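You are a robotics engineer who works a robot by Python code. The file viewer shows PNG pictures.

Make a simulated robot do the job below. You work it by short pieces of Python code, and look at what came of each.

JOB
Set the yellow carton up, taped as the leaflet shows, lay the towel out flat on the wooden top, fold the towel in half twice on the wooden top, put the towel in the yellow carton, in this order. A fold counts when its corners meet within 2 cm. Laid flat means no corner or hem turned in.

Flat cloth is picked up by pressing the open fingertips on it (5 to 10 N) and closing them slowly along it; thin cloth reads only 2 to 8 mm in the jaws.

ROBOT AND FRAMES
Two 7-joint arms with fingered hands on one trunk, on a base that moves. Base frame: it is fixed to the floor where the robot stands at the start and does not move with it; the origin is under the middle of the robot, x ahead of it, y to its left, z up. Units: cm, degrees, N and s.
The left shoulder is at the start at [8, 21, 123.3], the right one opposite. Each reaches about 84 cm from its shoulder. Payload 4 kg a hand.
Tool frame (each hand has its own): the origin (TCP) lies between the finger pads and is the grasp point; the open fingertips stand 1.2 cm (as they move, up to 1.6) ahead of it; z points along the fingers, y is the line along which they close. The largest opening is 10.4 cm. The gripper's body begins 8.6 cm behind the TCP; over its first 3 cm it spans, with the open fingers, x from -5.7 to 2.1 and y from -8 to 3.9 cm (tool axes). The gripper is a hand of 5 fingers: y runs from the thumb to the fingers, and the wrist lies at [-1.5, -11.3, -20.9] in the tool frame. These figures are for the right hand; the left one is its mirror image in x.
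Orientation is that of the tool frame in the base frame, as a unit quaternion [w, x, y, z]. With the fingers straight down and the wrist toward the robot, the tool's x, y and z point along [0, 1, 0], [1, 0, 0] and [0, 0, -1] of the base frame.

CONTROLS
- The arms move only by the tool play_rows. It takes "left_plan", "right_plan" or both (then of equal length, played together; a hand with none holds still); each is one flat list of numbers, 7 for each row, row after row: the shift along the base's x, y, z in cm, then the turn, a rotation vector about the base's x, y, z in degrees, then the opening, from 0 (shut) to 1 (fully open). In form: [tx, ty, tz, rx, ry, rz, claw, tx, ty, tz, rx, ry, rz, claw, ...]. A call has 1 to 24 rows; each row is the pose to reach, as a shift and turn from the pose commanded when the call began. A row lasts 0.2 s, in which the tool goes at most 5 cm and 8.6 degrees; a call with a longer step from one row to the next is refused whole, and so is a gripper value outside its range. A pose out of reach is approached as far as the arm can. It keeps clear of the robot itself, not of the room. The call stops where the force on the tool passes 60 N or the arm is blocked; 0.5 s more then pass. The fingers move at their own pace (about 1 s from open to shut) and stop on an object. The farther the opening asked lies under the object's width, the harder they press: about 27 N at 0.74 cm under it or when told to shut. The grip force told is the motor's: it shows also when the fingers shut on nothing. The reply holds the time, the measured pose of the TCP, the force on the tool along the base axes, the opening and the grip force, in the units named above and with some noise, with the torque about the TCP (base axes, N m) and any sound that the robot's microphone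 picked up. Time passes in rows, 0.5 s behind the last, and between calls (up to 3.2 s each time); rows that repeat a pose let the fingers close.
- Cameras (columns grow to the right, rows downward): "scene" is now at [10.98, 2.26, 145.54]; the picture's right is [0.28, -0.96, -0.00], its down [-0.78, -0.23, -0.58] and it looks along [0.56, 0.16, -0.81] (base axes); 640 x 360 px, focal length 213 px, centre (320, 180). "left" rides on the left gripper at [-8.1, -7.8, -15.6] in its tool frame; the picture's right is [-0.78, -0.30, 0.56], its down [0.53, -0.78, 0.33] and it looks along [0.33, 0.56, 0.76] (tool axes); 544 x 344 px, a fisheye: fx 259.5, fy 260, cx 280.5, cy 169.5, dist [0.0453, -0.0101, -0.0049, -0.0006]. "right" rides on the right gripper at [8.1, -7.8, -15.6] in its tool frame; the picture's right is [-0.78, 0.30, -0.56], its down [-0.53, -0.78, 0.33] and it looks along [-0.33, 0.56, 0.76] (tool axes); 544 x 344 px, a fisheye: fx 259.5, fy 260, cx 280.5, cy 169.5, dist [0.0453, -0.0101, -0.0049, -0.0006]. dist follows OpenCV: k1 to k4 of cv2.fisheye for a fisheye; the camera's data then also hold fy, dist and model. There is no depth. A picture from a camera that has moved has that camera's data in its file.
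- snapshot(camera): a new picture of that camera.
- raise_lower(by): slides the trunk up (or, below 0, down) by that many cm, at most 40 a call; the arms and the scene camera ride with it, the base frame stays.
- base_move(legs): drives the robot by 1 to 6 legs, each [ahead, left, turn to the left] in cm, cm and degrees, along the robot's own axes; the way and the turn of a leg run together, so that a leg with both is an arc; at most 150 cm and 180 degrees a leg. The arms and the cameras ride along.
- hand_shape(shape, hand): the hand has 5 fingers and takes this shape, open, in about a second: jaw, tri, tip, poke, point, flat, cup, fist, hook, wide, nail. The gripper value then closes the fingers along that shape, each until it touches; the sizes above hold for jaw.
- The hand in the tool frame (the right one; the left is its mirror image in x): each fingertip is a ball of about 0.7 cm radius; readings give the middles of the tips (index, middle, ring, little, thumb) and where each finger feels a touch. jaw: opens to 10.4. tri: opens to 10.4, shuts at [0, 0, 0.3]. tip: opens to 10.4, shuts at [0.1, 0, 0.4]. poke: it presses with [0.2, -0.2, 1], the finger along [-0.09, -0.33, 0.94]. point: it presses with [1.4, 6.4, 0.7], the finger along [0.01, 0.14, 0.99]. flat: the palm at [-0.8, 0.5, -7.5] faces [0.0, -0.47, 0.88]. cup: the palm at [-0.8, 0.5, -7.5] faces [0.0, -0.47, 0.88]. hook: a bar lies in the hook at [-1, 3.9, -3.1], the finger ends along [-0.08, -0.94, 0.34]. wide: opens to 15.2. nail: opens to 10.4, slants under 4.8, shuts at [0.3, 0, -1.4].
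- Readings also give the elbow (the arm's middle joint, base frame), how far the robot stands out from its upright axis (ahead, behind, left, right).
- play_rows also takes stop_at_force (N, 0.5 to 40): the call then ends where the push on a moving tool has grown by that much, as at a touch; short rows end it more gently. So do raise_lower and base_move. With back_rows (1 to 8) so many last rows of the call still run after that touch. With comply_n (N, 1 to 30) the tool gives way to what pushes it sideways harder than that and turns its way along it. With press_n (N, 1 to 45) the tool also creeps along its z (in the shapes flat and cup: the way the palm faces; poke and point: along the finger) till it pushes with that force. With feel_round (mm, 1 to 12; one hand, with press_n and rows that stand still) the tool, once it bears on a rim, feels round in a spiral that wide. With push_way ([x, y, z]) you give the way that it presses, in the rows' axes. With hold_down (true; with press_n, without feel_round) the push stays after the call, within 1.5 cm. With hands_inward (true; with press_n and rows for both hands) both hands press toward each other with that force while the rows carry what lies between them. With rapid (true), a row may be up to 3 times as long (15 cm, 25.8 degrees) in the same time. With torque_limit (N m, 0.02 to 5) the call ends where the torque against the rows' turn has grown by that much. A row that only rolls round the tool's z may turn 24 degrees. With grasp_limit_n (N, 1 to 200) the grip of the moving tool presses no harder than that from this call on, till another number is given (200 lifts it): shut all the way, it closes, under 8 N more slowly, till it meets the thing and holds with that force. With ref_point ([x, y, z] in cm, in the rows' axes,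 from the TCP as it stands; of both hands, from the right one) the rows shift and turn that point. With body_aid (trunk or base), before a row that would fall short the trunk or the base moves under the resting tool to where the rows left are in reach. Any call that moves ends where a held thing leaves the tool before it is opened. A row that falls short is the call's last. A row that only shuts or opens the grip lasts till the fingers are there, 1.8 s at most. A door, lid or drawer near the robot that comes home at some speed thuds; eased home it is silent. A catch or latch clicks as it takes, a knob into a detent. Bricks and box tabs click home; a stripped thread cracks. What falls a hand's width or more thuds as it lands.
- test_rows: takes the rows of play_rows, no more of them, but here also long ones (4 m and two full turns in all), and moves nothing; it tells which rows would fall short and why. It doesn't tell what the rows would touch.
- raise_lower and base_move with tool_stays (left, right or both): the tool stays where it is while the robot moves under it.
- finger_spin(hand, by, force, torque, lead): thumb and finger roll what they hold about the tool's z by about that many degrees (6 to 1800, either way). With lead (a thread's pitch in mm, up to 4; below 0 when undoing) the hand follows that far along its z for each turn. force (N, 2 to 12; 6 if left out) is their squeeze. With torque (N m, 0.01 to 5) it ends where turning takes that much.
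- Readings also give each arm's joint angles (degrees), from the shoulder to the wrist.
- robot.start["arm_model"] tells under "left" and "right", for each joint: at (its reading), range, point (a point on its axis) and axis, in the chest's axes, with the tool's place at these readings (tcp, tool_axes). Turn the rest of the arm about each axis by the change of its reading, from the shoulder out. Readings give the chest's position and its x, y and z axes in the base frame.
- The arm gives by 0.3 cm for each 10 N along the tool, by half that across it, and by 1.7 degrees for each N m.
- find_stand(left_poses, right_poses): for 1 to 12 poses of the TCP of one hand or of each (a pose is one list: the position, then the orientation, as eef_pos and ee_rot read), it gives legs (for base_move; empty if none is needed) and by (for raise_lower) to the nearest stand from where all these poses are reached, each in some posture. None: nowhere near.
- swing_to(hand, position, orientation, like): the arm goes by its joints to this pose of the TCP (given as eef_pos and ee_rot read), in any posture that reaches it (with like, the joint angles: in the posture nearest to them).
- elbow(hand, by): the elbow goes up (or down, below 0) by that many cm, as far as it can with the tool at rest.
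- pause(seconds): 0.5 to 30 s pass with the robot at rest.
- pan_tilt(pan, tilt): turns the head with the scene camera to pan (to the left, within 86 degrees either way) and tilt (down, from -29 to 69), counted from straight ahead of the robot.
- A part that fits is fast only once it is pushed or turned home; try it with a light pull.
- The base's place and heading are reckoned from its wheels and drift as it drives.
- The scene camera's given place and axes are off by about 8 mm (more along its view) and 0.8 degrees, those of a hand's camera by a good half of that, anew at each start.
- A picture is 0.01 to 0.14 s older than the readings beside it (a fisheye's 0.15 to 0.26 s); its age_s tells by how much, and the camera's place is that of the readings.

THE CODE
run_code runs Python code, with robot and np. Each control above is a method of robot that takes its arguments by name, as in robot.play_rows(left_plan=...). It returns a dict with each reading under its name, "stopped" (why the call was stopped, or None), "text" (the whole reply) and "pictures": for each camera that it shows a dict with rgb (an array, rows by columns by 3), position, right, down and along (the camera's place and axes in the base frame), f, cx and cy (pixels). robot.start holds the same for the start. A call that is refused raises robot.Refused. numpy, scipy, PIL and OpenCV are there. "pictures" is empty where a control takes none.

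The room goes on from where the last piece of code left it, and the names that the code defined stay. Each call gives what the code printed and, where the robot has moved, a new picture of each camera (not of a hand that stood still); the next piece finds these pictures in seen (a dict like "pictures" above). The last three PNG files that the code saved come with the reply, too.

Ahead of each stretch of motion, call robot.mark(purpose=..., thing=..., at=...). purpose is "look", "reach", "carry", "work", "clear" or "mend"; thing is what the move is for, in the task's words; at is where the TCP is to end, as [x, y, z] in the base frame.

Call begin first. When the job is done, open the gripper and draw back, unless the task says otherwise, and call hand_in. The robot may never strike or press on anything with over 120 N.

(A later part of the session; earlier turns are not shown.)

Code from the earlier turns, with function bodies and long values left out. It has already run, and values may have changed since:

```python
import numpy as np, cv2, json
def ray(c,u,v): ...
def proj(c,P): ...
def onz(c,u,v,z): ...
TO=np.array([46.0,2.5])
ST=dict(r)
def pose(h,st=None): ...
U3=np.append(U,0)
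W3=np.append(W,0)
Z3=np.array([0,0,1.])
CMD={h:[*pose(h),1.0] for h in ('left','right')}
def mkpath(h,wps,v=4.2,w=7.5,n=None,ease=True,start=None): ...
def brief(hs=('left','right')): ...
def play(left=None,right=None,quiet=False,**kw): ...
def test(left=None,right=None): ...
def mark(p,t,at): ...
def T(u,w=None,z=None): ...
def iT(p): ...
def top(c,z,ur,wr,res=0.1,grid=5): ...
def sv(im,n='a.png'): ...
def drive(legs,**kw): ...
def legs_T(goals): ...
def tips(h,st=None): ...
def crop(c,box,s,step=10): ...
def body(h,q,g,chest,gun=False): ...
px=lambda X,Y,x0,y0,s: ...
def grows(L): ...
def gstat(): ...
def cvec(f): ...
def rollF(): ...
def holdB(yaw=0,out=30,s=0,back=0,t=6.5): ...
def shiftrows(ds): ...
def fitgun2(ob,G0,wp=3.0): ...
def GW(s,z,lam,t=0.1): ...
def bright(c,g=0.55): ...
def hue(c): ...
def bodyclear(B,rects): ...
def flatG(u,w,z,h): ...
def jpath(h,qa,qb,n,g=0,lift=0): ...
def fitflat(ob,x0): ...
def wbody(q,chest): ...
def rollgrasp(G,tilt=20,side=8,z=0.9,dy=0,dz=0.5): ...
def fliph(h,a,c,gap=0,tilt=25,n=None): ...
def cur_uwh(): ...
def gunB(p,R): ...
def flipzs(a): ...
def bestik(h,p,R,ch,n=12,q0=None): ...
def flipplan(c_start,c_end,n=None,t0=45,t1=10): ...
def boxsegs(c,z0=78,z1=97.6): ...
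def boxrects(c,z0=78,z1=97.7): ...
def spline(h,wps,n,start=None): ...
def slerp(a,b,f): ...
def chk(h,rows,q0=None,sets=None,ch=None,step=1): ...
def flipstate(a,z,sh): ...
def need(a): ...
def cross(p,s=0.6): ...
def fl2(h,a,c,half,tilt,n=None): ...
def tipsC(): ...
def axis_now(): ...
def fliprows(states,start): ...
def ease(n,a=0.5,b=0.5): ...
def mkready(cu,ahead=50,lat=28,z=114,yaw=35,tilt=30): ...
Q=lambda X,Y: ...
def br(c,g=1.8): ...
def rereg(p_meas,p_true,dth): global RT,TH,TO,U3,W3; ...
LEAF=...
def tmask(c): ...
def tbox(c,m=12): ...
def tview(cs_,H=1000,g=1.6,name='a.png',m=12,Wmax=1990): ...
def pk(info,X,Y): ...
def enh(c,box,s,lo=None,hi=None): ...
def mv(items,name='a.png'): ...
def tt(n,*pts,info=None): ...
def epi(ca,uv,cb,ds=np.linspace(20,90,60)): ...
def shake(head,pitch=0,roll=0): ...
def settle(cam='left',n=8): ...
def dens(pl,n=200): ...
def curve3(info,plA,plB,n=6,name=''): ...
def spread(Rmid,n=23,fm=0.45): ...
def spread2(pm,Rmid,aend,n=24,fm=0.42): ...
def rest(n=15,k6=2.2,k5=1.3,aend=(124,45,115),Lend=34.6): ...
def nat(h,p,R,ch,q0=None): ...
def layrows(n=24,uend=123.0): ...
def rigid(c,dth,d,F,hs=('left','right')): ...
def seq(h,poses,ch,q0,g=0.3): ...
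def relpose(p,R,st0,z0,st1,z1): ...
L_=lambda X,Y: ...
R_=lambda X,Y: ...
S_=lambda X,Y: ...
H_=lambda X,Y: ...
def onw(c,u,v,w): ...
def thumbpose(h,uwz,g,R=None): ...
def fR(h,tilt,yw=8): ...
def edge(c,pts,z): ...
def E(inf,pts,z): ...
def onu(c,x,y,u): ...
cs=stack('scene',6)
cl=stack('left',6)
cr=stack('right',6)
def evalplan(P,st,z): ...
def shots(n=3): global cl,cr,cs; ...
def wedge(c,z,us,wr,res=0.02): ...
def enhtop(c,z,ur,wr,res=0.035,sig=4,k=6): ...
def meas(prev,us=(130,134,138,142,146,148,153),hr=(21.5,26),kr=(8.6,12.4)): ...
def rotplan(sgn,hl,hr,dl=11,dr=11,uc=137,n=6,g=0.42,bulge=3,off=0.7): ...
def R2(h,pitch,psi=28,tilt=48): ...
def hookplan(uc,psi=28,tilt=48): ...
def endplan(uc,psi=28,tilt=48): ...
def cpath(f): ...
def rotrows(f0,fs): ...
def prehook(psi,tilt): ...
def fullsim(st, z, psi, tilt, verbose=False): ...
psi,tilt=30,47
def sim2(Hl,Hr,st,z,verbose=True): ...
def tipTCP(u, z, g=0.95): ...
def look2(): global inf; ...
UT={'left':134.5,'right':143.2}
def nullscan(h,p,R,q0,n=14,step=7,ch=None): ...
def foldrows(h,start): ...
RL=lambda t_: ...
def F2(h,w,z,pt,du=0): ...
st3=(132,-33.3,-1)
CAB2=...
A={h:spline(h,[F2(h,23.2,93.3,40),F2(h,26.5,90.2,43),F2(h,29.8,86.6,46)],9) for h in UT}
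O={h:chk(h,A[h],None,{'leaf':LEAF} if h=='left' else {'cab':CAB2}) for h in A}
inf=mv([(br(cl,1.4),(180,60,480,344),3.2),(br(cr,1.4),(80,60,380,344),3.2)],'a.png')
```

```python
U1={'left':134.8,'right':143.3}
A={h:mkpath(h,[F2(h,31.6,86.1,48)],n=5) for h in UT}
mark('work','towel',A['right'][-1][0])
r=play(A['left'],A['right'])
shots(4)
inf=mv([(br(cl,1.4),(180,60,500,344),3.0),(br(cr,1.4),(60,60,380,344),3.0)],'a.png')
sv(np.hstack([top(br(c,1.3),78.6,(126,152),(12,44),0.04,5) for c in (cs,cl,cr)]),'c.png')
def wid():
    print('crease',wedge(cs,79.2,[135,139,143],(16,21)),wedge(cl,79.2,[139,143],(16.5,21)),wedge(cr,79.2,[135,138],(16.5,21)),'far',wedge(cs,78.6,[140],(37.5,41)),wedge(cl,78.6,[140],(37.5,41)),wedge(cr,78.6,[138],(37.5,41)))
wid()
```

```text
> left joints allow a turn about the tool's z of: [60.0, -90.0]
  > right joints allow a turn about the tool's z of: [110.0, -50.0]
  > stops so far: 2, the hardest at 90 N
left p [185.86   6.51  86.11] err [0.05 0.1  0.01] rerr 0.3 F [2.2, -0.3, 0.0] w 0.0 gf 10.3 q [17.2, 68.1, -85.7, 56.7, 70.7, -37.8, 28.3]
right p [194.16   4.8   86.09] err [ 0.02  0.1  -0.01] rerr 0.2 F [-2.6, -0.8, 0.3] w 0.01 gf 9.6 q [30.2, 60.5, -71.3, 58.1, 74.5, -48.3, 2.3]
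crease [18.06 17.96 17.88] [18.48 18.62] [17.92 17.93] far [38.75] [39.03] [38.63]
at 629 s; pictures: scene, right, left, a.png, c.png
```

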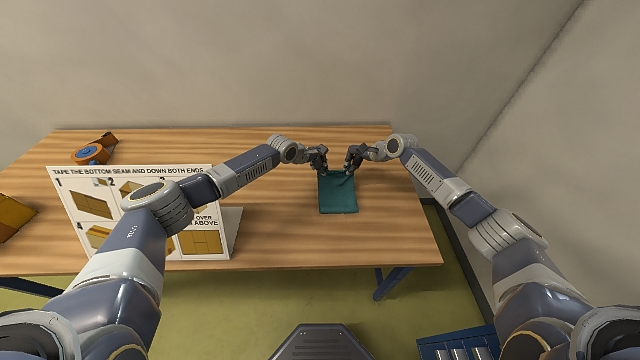

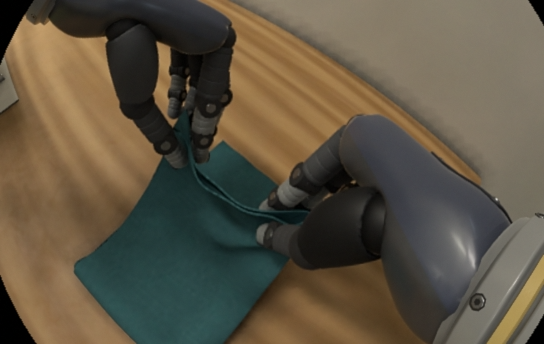

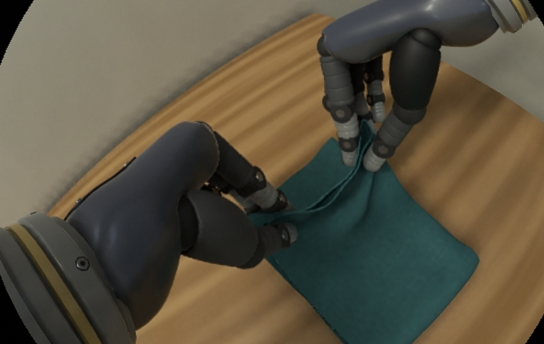

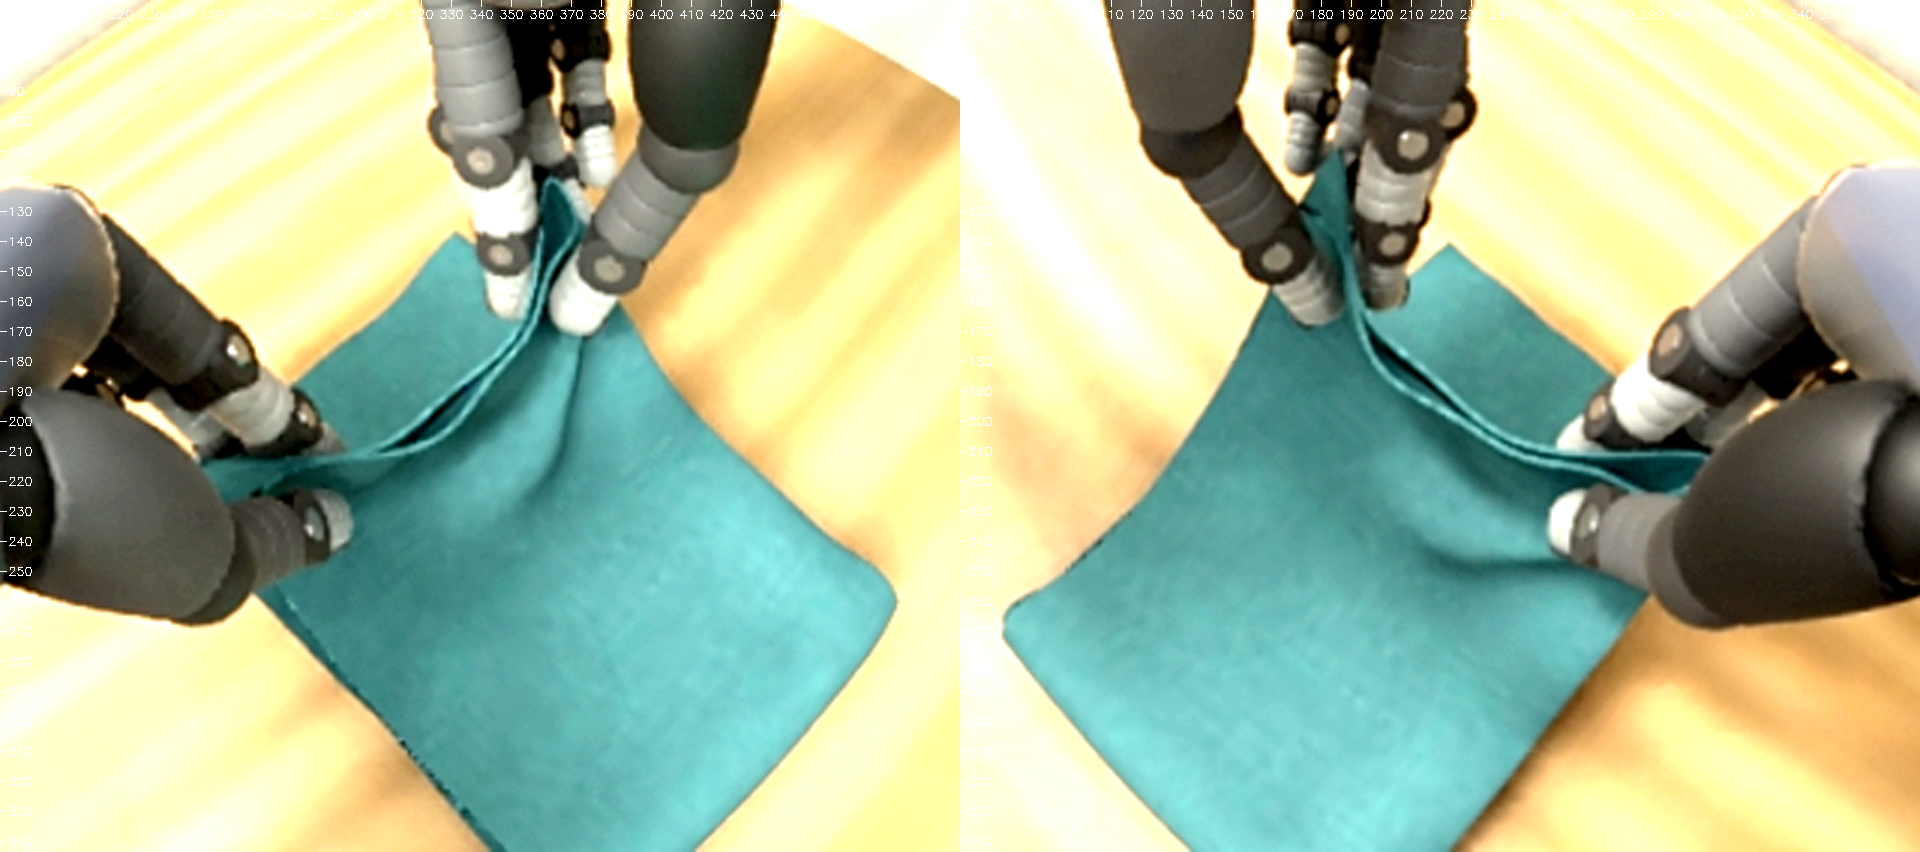

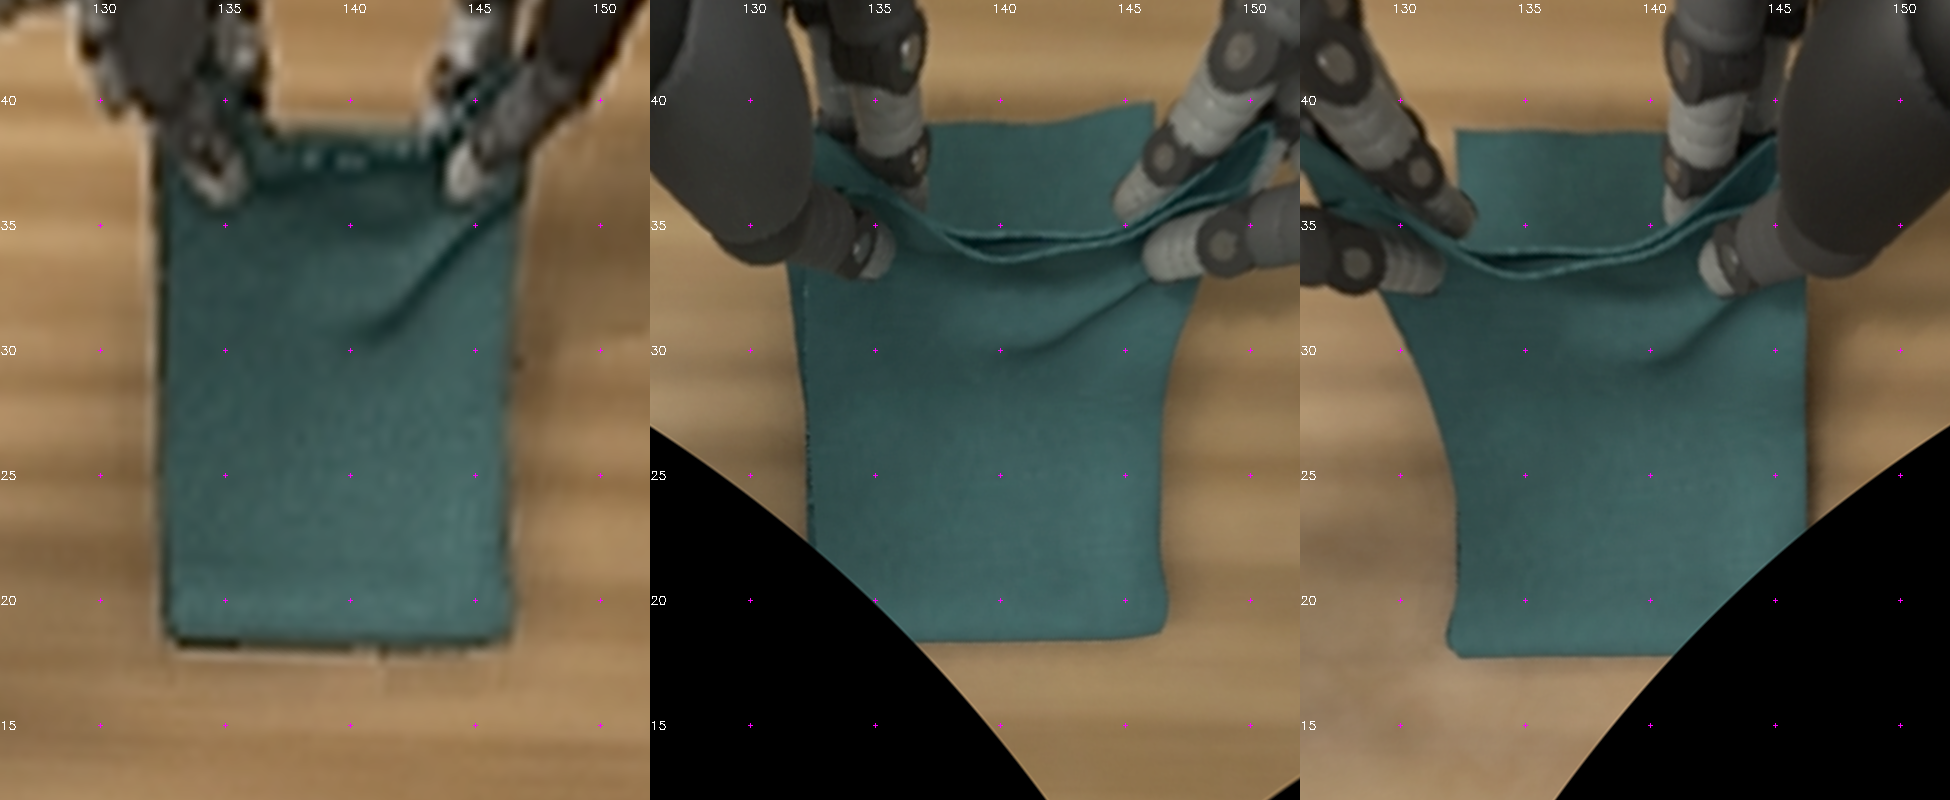

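```python
shots(3)
wid()
sv(cs['rgb'],'s.png') if False else None
```

```text
crease [18.06 17.93 17.88] [18.48 18.6 ] [17.91 17.93] far [38.7] [39.02] [38.64]
at 629 s; pictures: none, as the robot has not moved
```

```python
from PIL import Image
Image.fromarray(cv2.resize(cs['rgb'],None,fx=2,fy=2,interpolation=cv2.INTER_CUBIC)).save('a.png')
Image.fromarray(cv2.resize(cl['rgb'],None,fx=2,fy=2,interpolation=cv2.INTER_CUBIC)).save('b.png')
Image.fromarray(cv2.resize(cr['rgb'],None,fx=2,fy=2,interpolation=cv2.INTER_CUBIC)).save('c.png')
print(psi,tilt,U1)
print({h:(iT(CMD[h][0]),CMD[h][2]) for h in CMD})
```

```text
30 47 {'left': 134.8, 'right': 143.3}
{'left': (array([134.8,  31.6,  86.1]), np.float64(0.0)), 'right': (array([143.3,  31.6,  86.1]), np.float64(0.0))}
at 629 s; pictures: a.png, b.png, c.png
```

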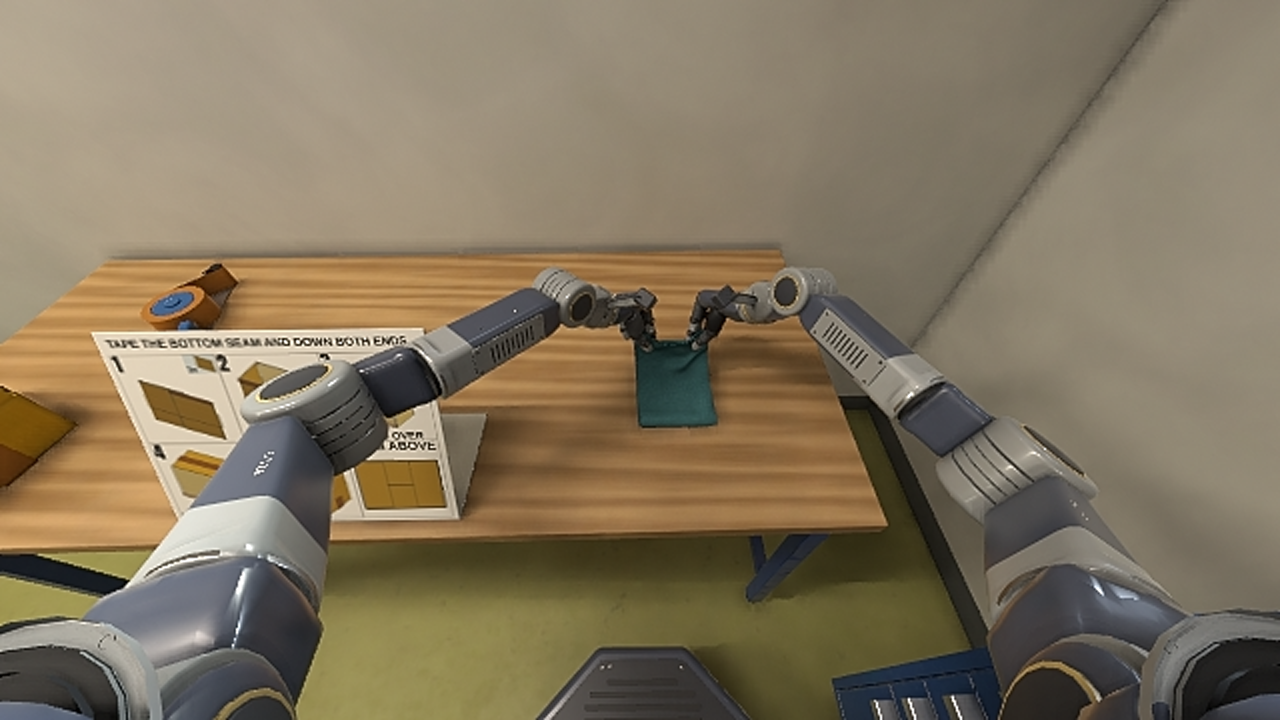

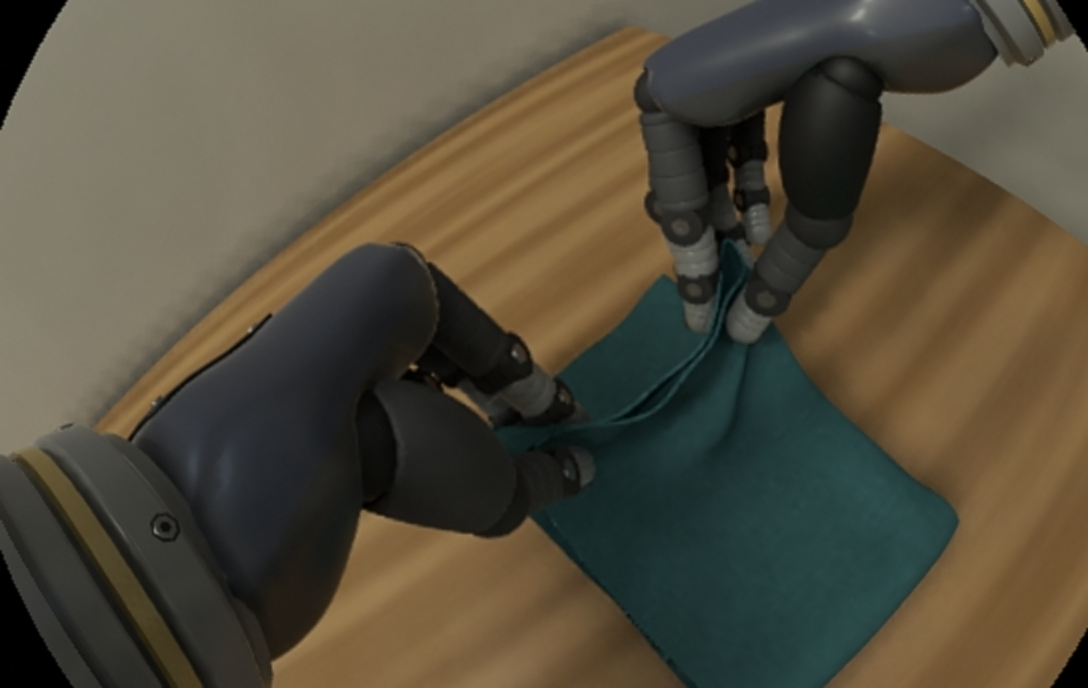

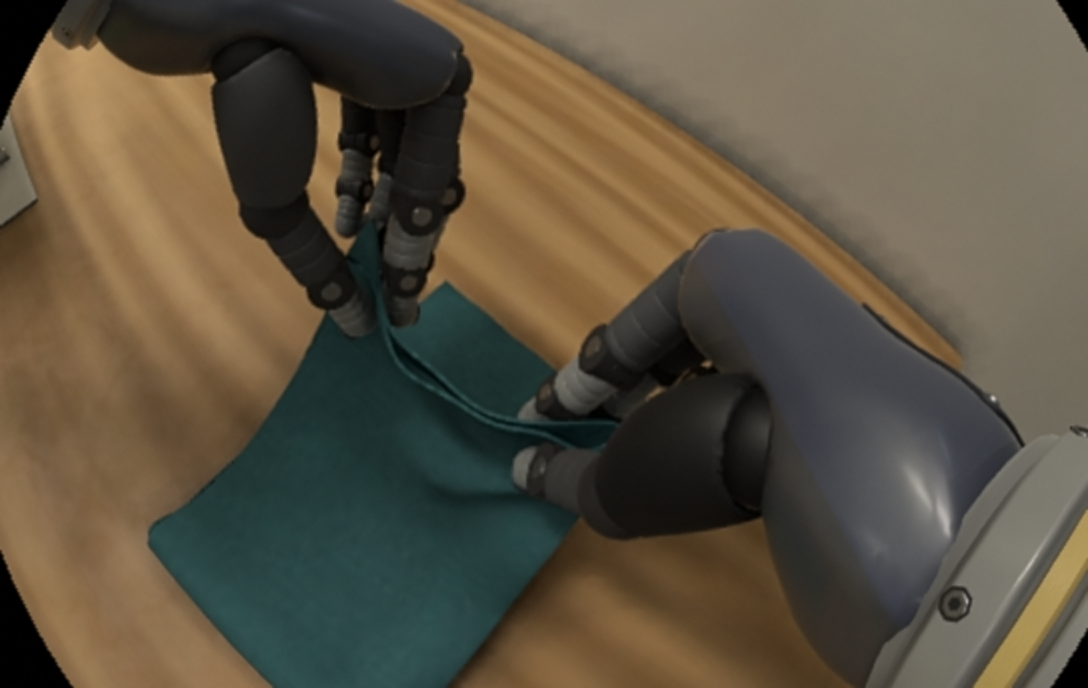

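```python
mark('work','towel, second fold',T(143.3,33.0,85.8))
P={h:[F2(h,31.6+1.4*f,86.1-0.3*f,48+f) for f in (0.35,0.75,1.0)] for h in ('left','right')}
r=play(P['left'],P['right'])
shots(3); wid()
Image.fromarray(cv2.resize(cl['rgb'],None,fx=2,fy=2,interpolation=cv2.INTER_CUBIC)).save('b.png')
Image.fromarray(cv2.resize(cr['rgb'],None,fx=2,fy=2,interpolation=cv2.INTER_CUBIC)).save('c.png')
```

```text
> left joints allow a turn about the tool's z of: [50.0, -80.0]
  > right joints allow a turn about the tool's z of: [100.0, -40.0]
  > stops so far: 2, the hardest at 90 N
left p [186.25   7.8   85.7 ] err [ 0.15  0.02 -0.1 ] rerr 0.4 F [2.4, -0.9, 0.6] w 0.0 gf 10.0 q [14.6, 68.1, -83.5, 51.0, 74.7, -38.0, 22.9]
right p [194.39   6.15  85.97] err [-0.03  0.08  0.17] rerr 0.3 F [-2.4, -0.1, -0.5] w 0.01 gf 10.0 q [27.1, 61.6, -69.4, 52.6, 76.8, -48.5, -0.9]
crease [18.07 18.05 18.08] [  nan 18.73] [18.08 18.08] far [39.1] [39.12] [38.74]
at 630 s; pictures: scene, right, left, b.png, c.png
```

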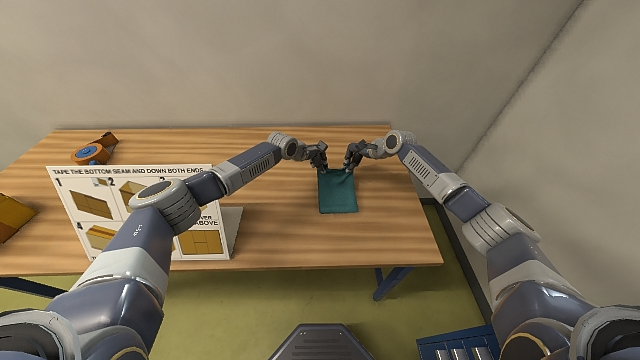

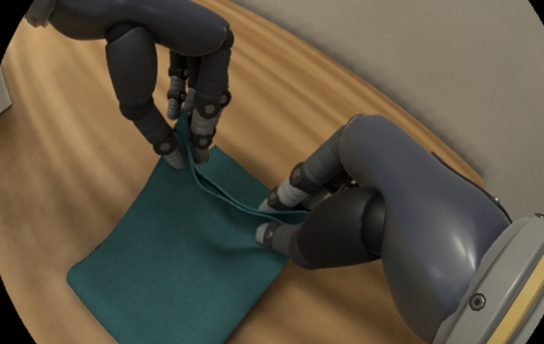

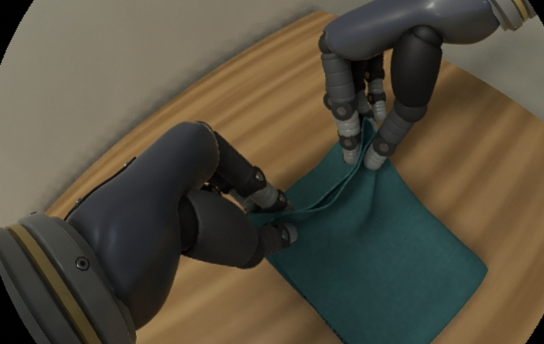

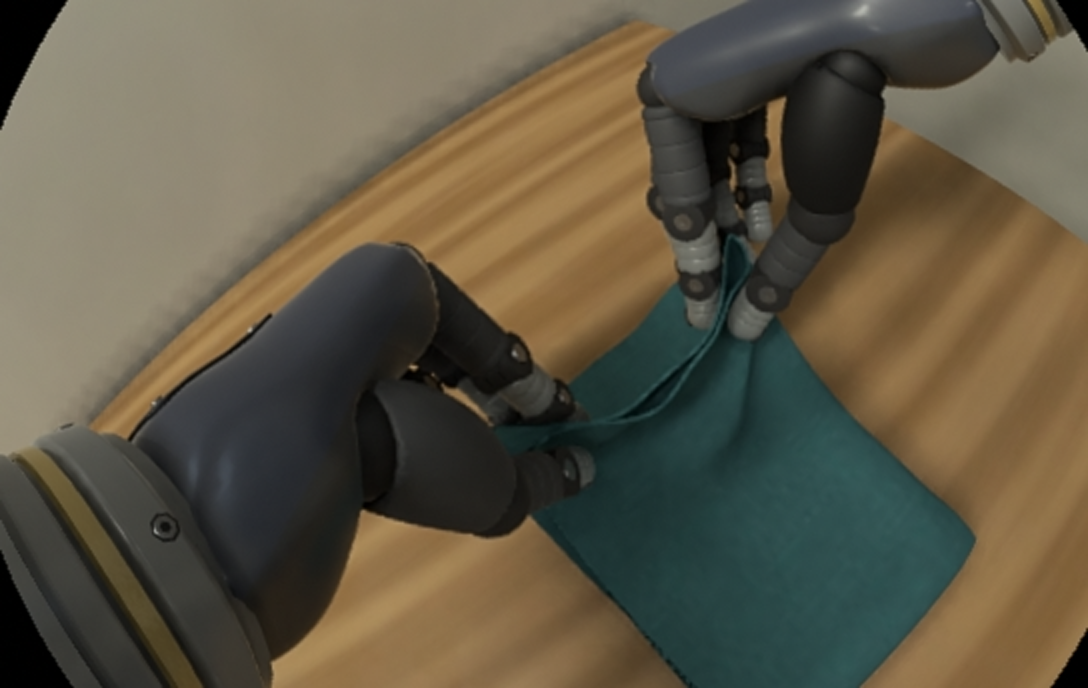

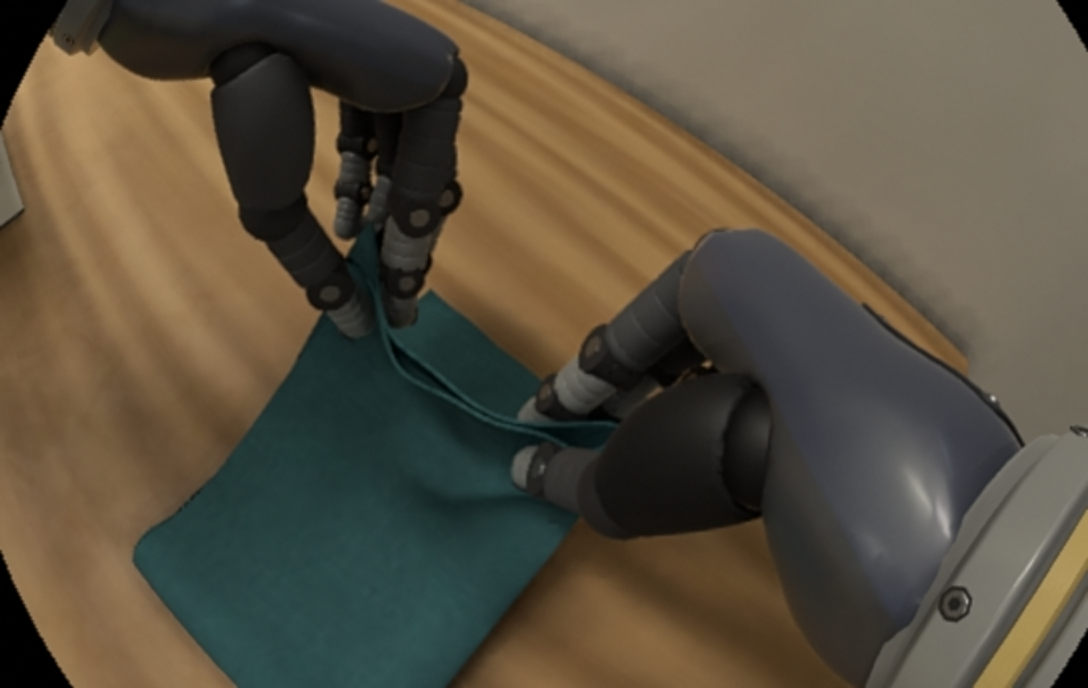

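```python
for h in ('left','right'): print(h,[iT(x).round(1).tolist() for x in tips(h)])
a=crop(dict(rgb=br(cr['rgb']) if False else cr['rgb']),(50,100,240,310),5)
b=crop(cl,(330,100,510,310),5)
im=np.hstack([a,b]); im=np.clip((im/255.)**0.75*300,0,255).astype(np.uint8); sv(im,'a.png')
im=crop(cs,(305,155,372,222),12); im=np.clip((im/255.)**0.75*300,0,255).astype(np.uint8); sv(im,'b.png')
```

```text
left [[135.8, 33.2, 85.6], [134.3, 33.6, 84.9], [132.5, 33.9, 84.6], [130.9, 34.6, 85.3], [134.7, 31.9, 85.3]]
right [[142.3, 33.2, 85.8], [144.0, 33.7, 85.1], [145.7, 33.9, 84.9], [147.4, 34.7, 85.5], [143.5, 31.9, 85.7]]
at 630 s; pictures: a.png, b.png
```

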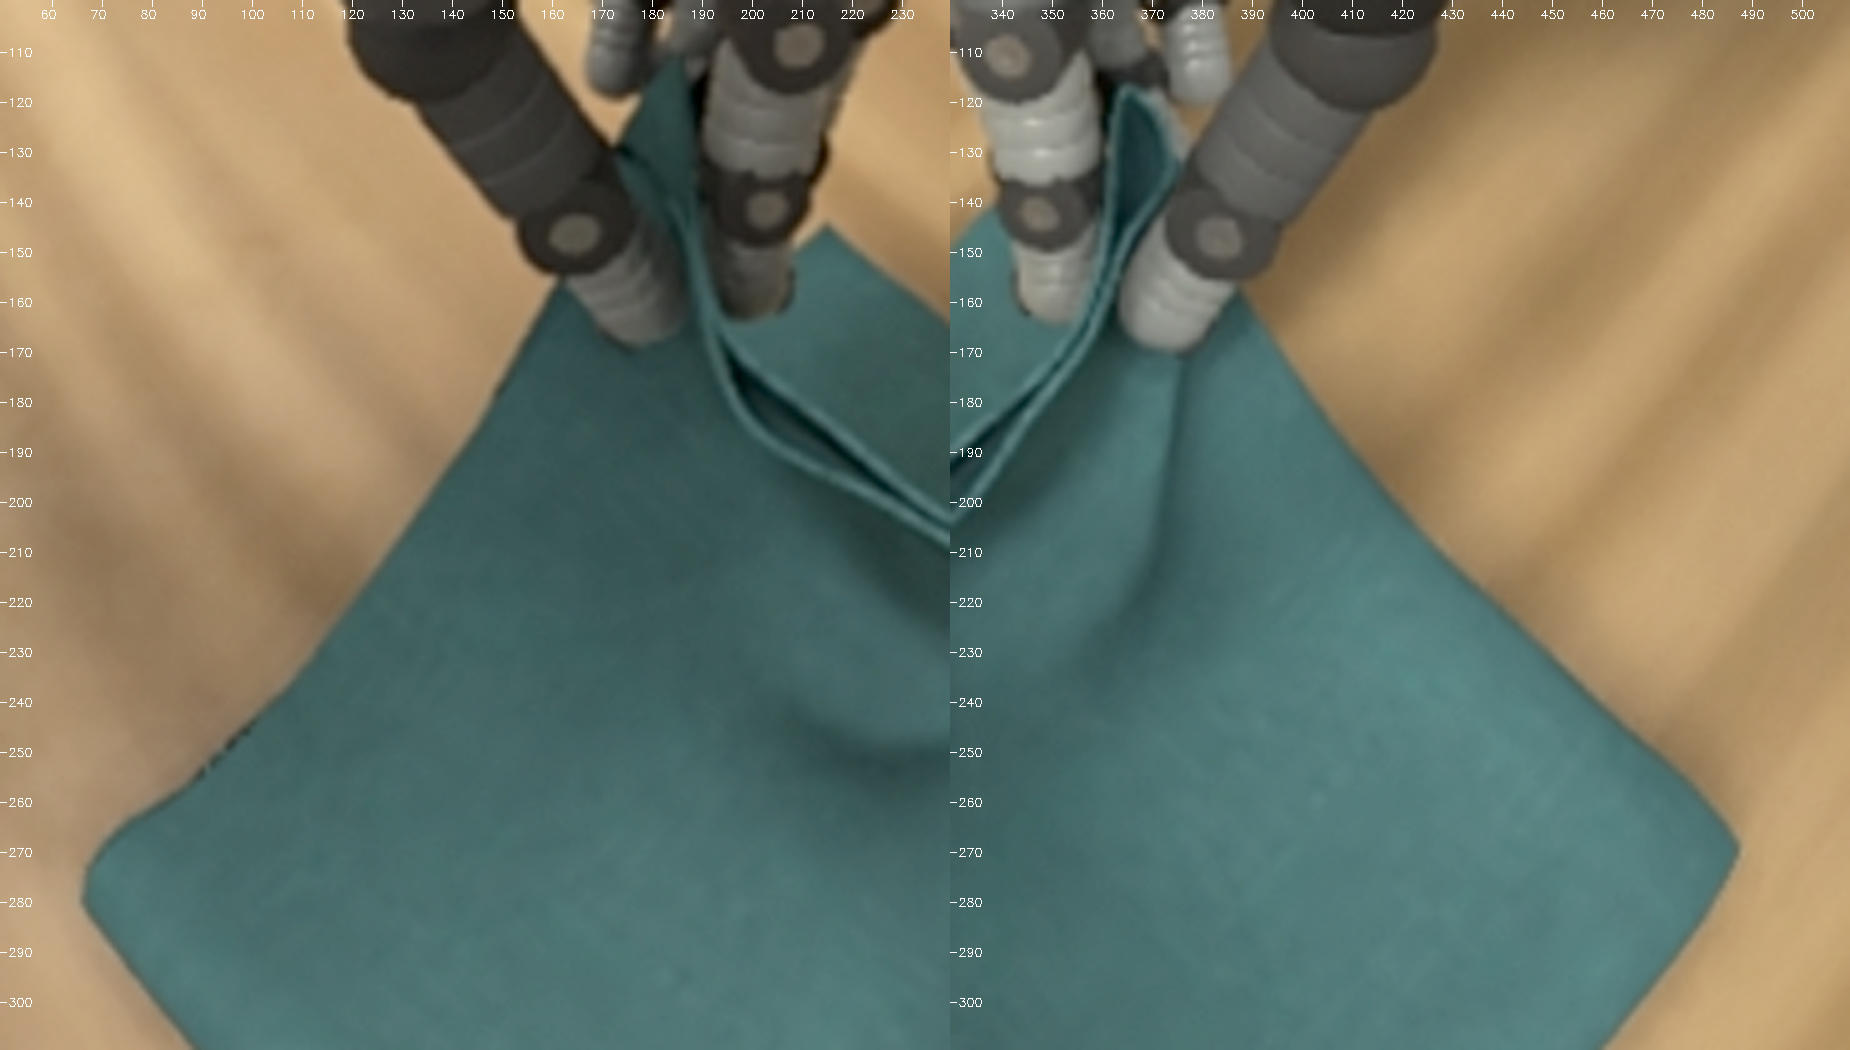

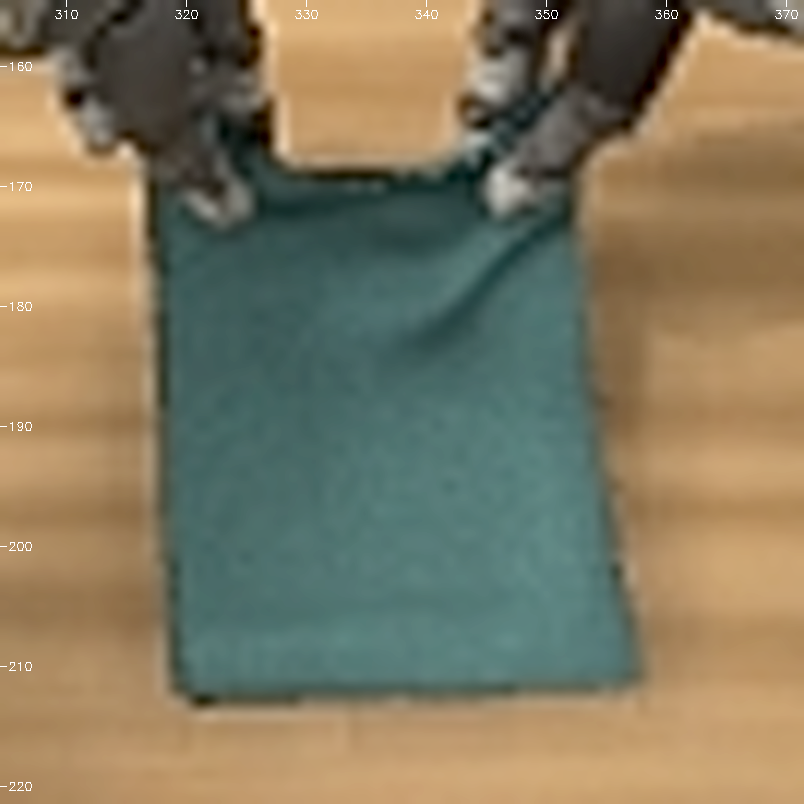

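```python
def onu(c,x,y,u):
    o,d=ray(c,x,y); t=(u-iT(o)[0])/np.dot(d,U3); P=o+d*t; return P
def prof(c,pts,u):
    P=np.array([np.dot(onu(c,x,y,u)-TO,np.array([U3,W3,Z3]).T) for x,y in pts]); print(u,P[:,1:].round(1).tolist(),'len',np.linalg.norm(np.diff(P,axis=0),axis=1).sum().round(1)); return P
Lp=[(66,279),(67.5,273),(74,265),(87,257),(100,243),(110,233),(130,205),(148,179),(161,156),(173,129),(184,110)]
Rp=[(487,270),(484,264),(476,255),(460,241),(440,223),(425,208),(405,183),(388,159),(375,133),(365,117)]
for u in (132.0,132.4,132.8): P=prof(cr,Lp,u); print('   scene x',proj(cs,np.array([T(p) for p in P])).round(1).tolist())
for u in (145.0,145.5,146): P=prof(cl,Rp,u); print('   scene x',proj(cs,np.array([T(p) for p in P])).round(1).tolist())
print('far left corner',iT(onz(cr,215.5,144.5,78.6)))
```

```text
132.0 [[17.8, 78.1], [18.5, 78.7], [19.5, 79.0], [20.9, 78.3], [22.8, 78.5], [24.2, 78.6], [27.3, 80.1], [29.9, 81.7], [31.8, 83.4], [33.4, 85.7], [34.6, 87.0]] len 20.5
   scene x [[317.5, 215.1], [317.5, 212.5], [317.4, 209.6], [317.3, 207.3], [317.2, 202.6], [317.1, 199.3], [316.9, 190.1], [316.7, 182.0], [316.5, 175.3], [316.3, 168.1], [316.2, 163.1]]
132.4 [[18.0, 78.9], [18.7, 79.5], [19.7, 79.8], [21.0, 79.1], [22.9, 79.3], [24.2, 79.4], [27.2, 80.9], [29.8, 82.4], [31.5, 84.1], [33.1, 86.3], [34.3, 87.5]] len 19.8
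   scene x [[318.6, 213.2], [318.6, 210.7], [318.5, 207.8], [318.4, 205.7], [318.3, 201.1], [318.2, 197.9], [317.9, 188.9], [317.7, 181.1], [317.6, 174.6], [317.4, 167.5], [317.2, 162.7]]
132.8 [[18.3, 79.7], [18.9, 80.3], [19.9, 80.6], [21.2, 79.9], [23.0, 80.1], [24.2, 80.2], [27.2, 81.7], [29.6, 83.1], [31.3, 84.7], [32.8, 86.8], [34.0, 88.1]] len 19.1
   scene x [[319.7, 211.3], [319.7, 208.8], [319.6, 206.1], [319.5, 204.1], [319.4, 199.6], [319.3, 196.5], [319.0, 187.8], [318.8, 180.2], [318.6, 173.9], [318.4, 167.0], [318.3, 162.3]]
145.0 [[19.4, 80.8], [20.1, 81.3], [21.2, 81.4], [23.0, 81.3], [25.4, 81.2], [27.2, 81.4], [29.9, 82.6], [32.0, 84.0], [33.6, 86.1], [34.8, 87.2]] len 17.6
   scene x [[354.7, 205.8], [354.5, 203.6], [354.2, 200.7], [353.4, 196.7], [352.6, 191.5], [352.0, 187.1], [351.4, 179.7], [351.1, 172.8], [351.2, 165.8], [351.1, 161.7]]
145.5 [[19.1, 79.8], [19.8, 80.2], [21.0, 80.4], [22.9, 80.2], [25.4, 80.2], [27.3, 80.4], [30.1, 81.6], [32.4, 83.1], [34.1, 85.3], [35.2, 86.4]] len 18.5
   scene x [[355.8, 208.0], [355.7, 205.7], [355.3, 202.7], [354.5, 198.5], [353.6, 193.1], [353.0, 188.5], [352.4, 180.8], [352.1, 173.7], [352.2, 166.5], [352.1, 162.2]]
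146 [[18.9, 78.8], [19.6, 79.2], [20.8, 79.4], [22.8, 79.2], [25.4, 79.2], [27.4, 79.4], [30.3, 80.7], [32.7, 82.2], [34.5, 84.5], [35.7, 85.7]] len 19.3
   scene x [[357.0, 210.2], [356.9, 207.8], [356.5, 204.7], [355.6, 200.3], [354.7, 194.6], [354.0, 189.9], [353.4, 181.9], [353.0, 174.6], [353.1, 167.1], [353.0, 162.6]]
far left corner [132.11  38.92  78.6 ]
at 630 s; pictures: none, as the robot has not moved
```

```python
mark('work','towel, second fold',T(143.3,34.3,85.9))
P={h:[F2(h,33.0+1.3*f,85.8+0.1*f,49+f) for f in (0.35,0.75,1.0)] for h in ('left','right')}
o=chk('left',P['left'],sets={'leaf':LEAF})
r=play(P['left'],P['right'])
shots(3); wid()
a=crop(cr,(40,100,240,320),4)
b=crop(cl,(330,100,530,320),4)
im=np.hstack([a,b]); im=np.clip((im/255.)**0.75*300,0,255).astype(np.uint8); sv(im,'a.png')
```

```text
left ep 0.0 marg [46, 44, 42] q [ 11.  68. -79.  44.  77. -41.  17.]
    leaf [3.5, 3.5, 3.6]
  > left joints allow a turn about the tool's z of: [40.0, -70.0]
  > right joints allow a turn about the tool's z of: [90.0, -30.0]
  > stops so far: 2, the hardest at 90 N
left p [186.43   9.    85.9 ] err [ 0.07 -0.05  0.  ] rerr 0.4 F [1.5, -0.5, -0.4] w 0.0 gf 9.8 q [11.7, 68.8, -80.9, 45.3, 78.5, -39.3, 17.8]
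right p [194.65   7.34  86.06] err [-0.03 -0.    0.16] rerr 0.3 F [-2.4, 0.1, 0.3] w 0.01 gf 10.3 q [23.7, 63.5, -67.8, 46.8, 78.9, -49.5, -3.4]
crease [19.5  19.59 19.58] [  nan 19.81] [19.05   nan] far [40.13] [39.05] [38.73]
at 631 s; pictures: scene, right, left, a.png
```

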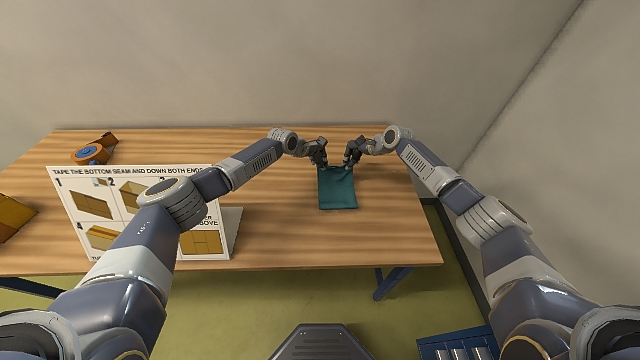

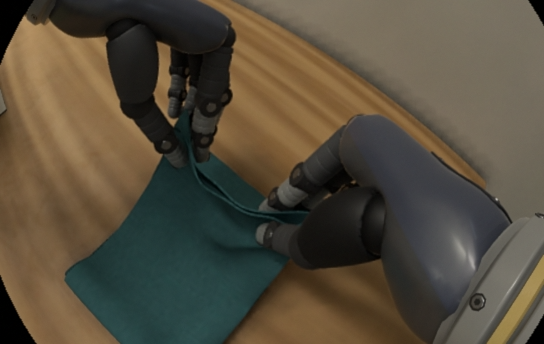

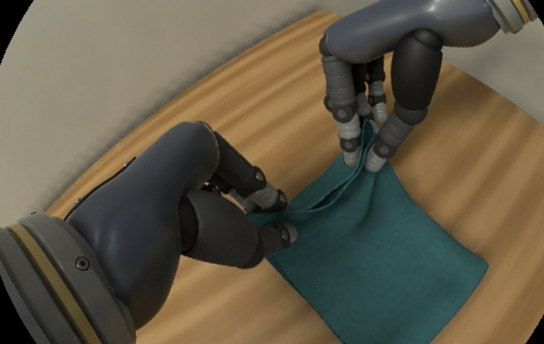

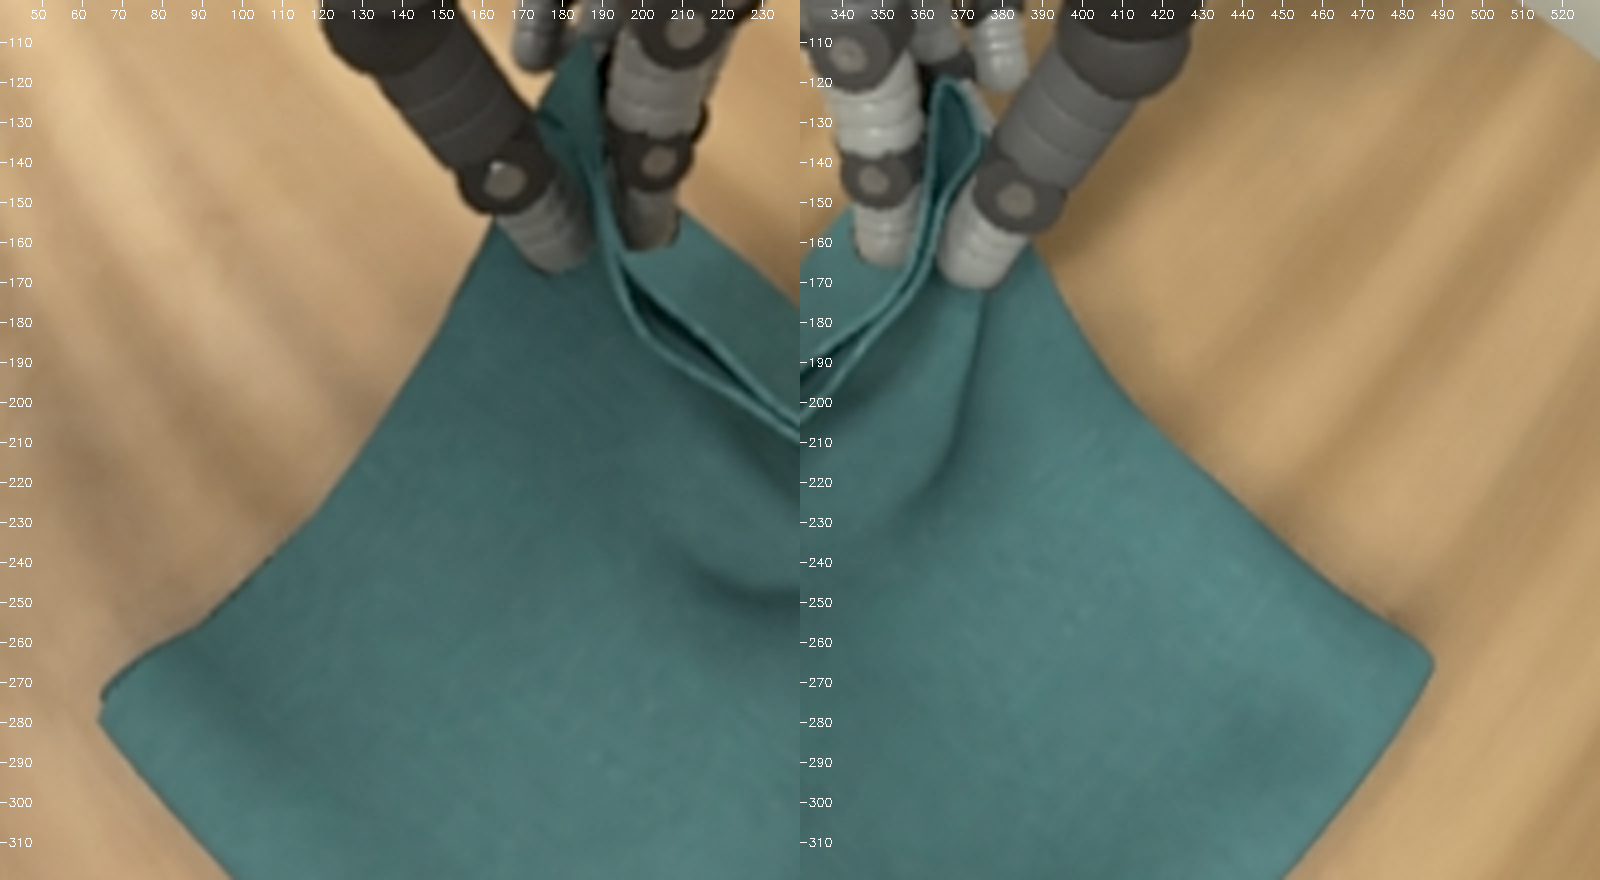

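```python
A=lambda X,Y:tuple(px(X,Y,40,100,4)); B=lambda X,Y:tuple(px(X-800,Y,330,100,4))
Lp=[A(98,720),A(102,693),A(140,658),A(200,625),A(260,570),A(315,515),A(380,420),A(440,325),A(492,222),A(538,112),A(585,38)]
Rp=[B(1434,668),B(1422,642),B(1380,616),B(1320,575),B(1250,512),B(1180,447),B(1110,375),B(1070,310),B(1030,245),B(980,140),B(945,78)]
for u in (132.0,132.3,132.6): P=prof(cr,Lp,u)
for u in (145.5,145.9): P=prof(cl,Rp,u)
im=crop(cs,(305,155,372,222),12); im=np.clip((im/255.)**0.75*300,0,255).astype(np.uint8); sv(im,'b.png')
```

```text
132.0 [[18.7, 78.5], [19.4, 79.3], [20.7, 79.1], [22.2, 78.2], [24.2, 78.0], [26.2, 78.2], [28.8, 79.6], [31.2, 81.2], [33.2, 83.3], [34.8, 85.7], [36.1, 86.9]] len 21.6
132.3 [[18.9, 79.1], [19.6, 79.9], [20.9, 79.7], [22.3, 78.8], [24.3, 78.7], [26.2, 78.8], [28.8, 80.2], [31.1, 81.8], [33.0, 83.8], [34.5, 86.2], [35.9, 87.3]] len 21.1
132.6 [[19.1, 79.7], [19.8, 80.5], [21.0, 80.3], [22.4, 79.4], [24.4, 79.3], [26.2, 79.4], [28.7, 80.8], [30.9, 82.3], [32.8, 84.3], [34.3, 86.6], [35.6, 87.7]] len 20.5
145.5 [[20.6, 81.3], [21.3, 81.8], [22.4, 81.3], [23.9, 80.7], [26.1, 80.6], [28.3, 80.6], [30.6, 81.0], [32.1, 82.2], [33.5, 83.4], [35.2, 85.6], [36.2, 86.7]] len 18.4
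145.9 [[20.4, 80.5], [21.2, 81.0], [22.2, 80.5], [23.9, 79.9], [26.1, 79.8], [28.4, 79.8], [30.8, 80.2], [32.3, 81.4], [33.7, 82.6], [35.5, 85.0], [36.5, 86.1]] len 19.1
at 631 s; pictures: b.png
```

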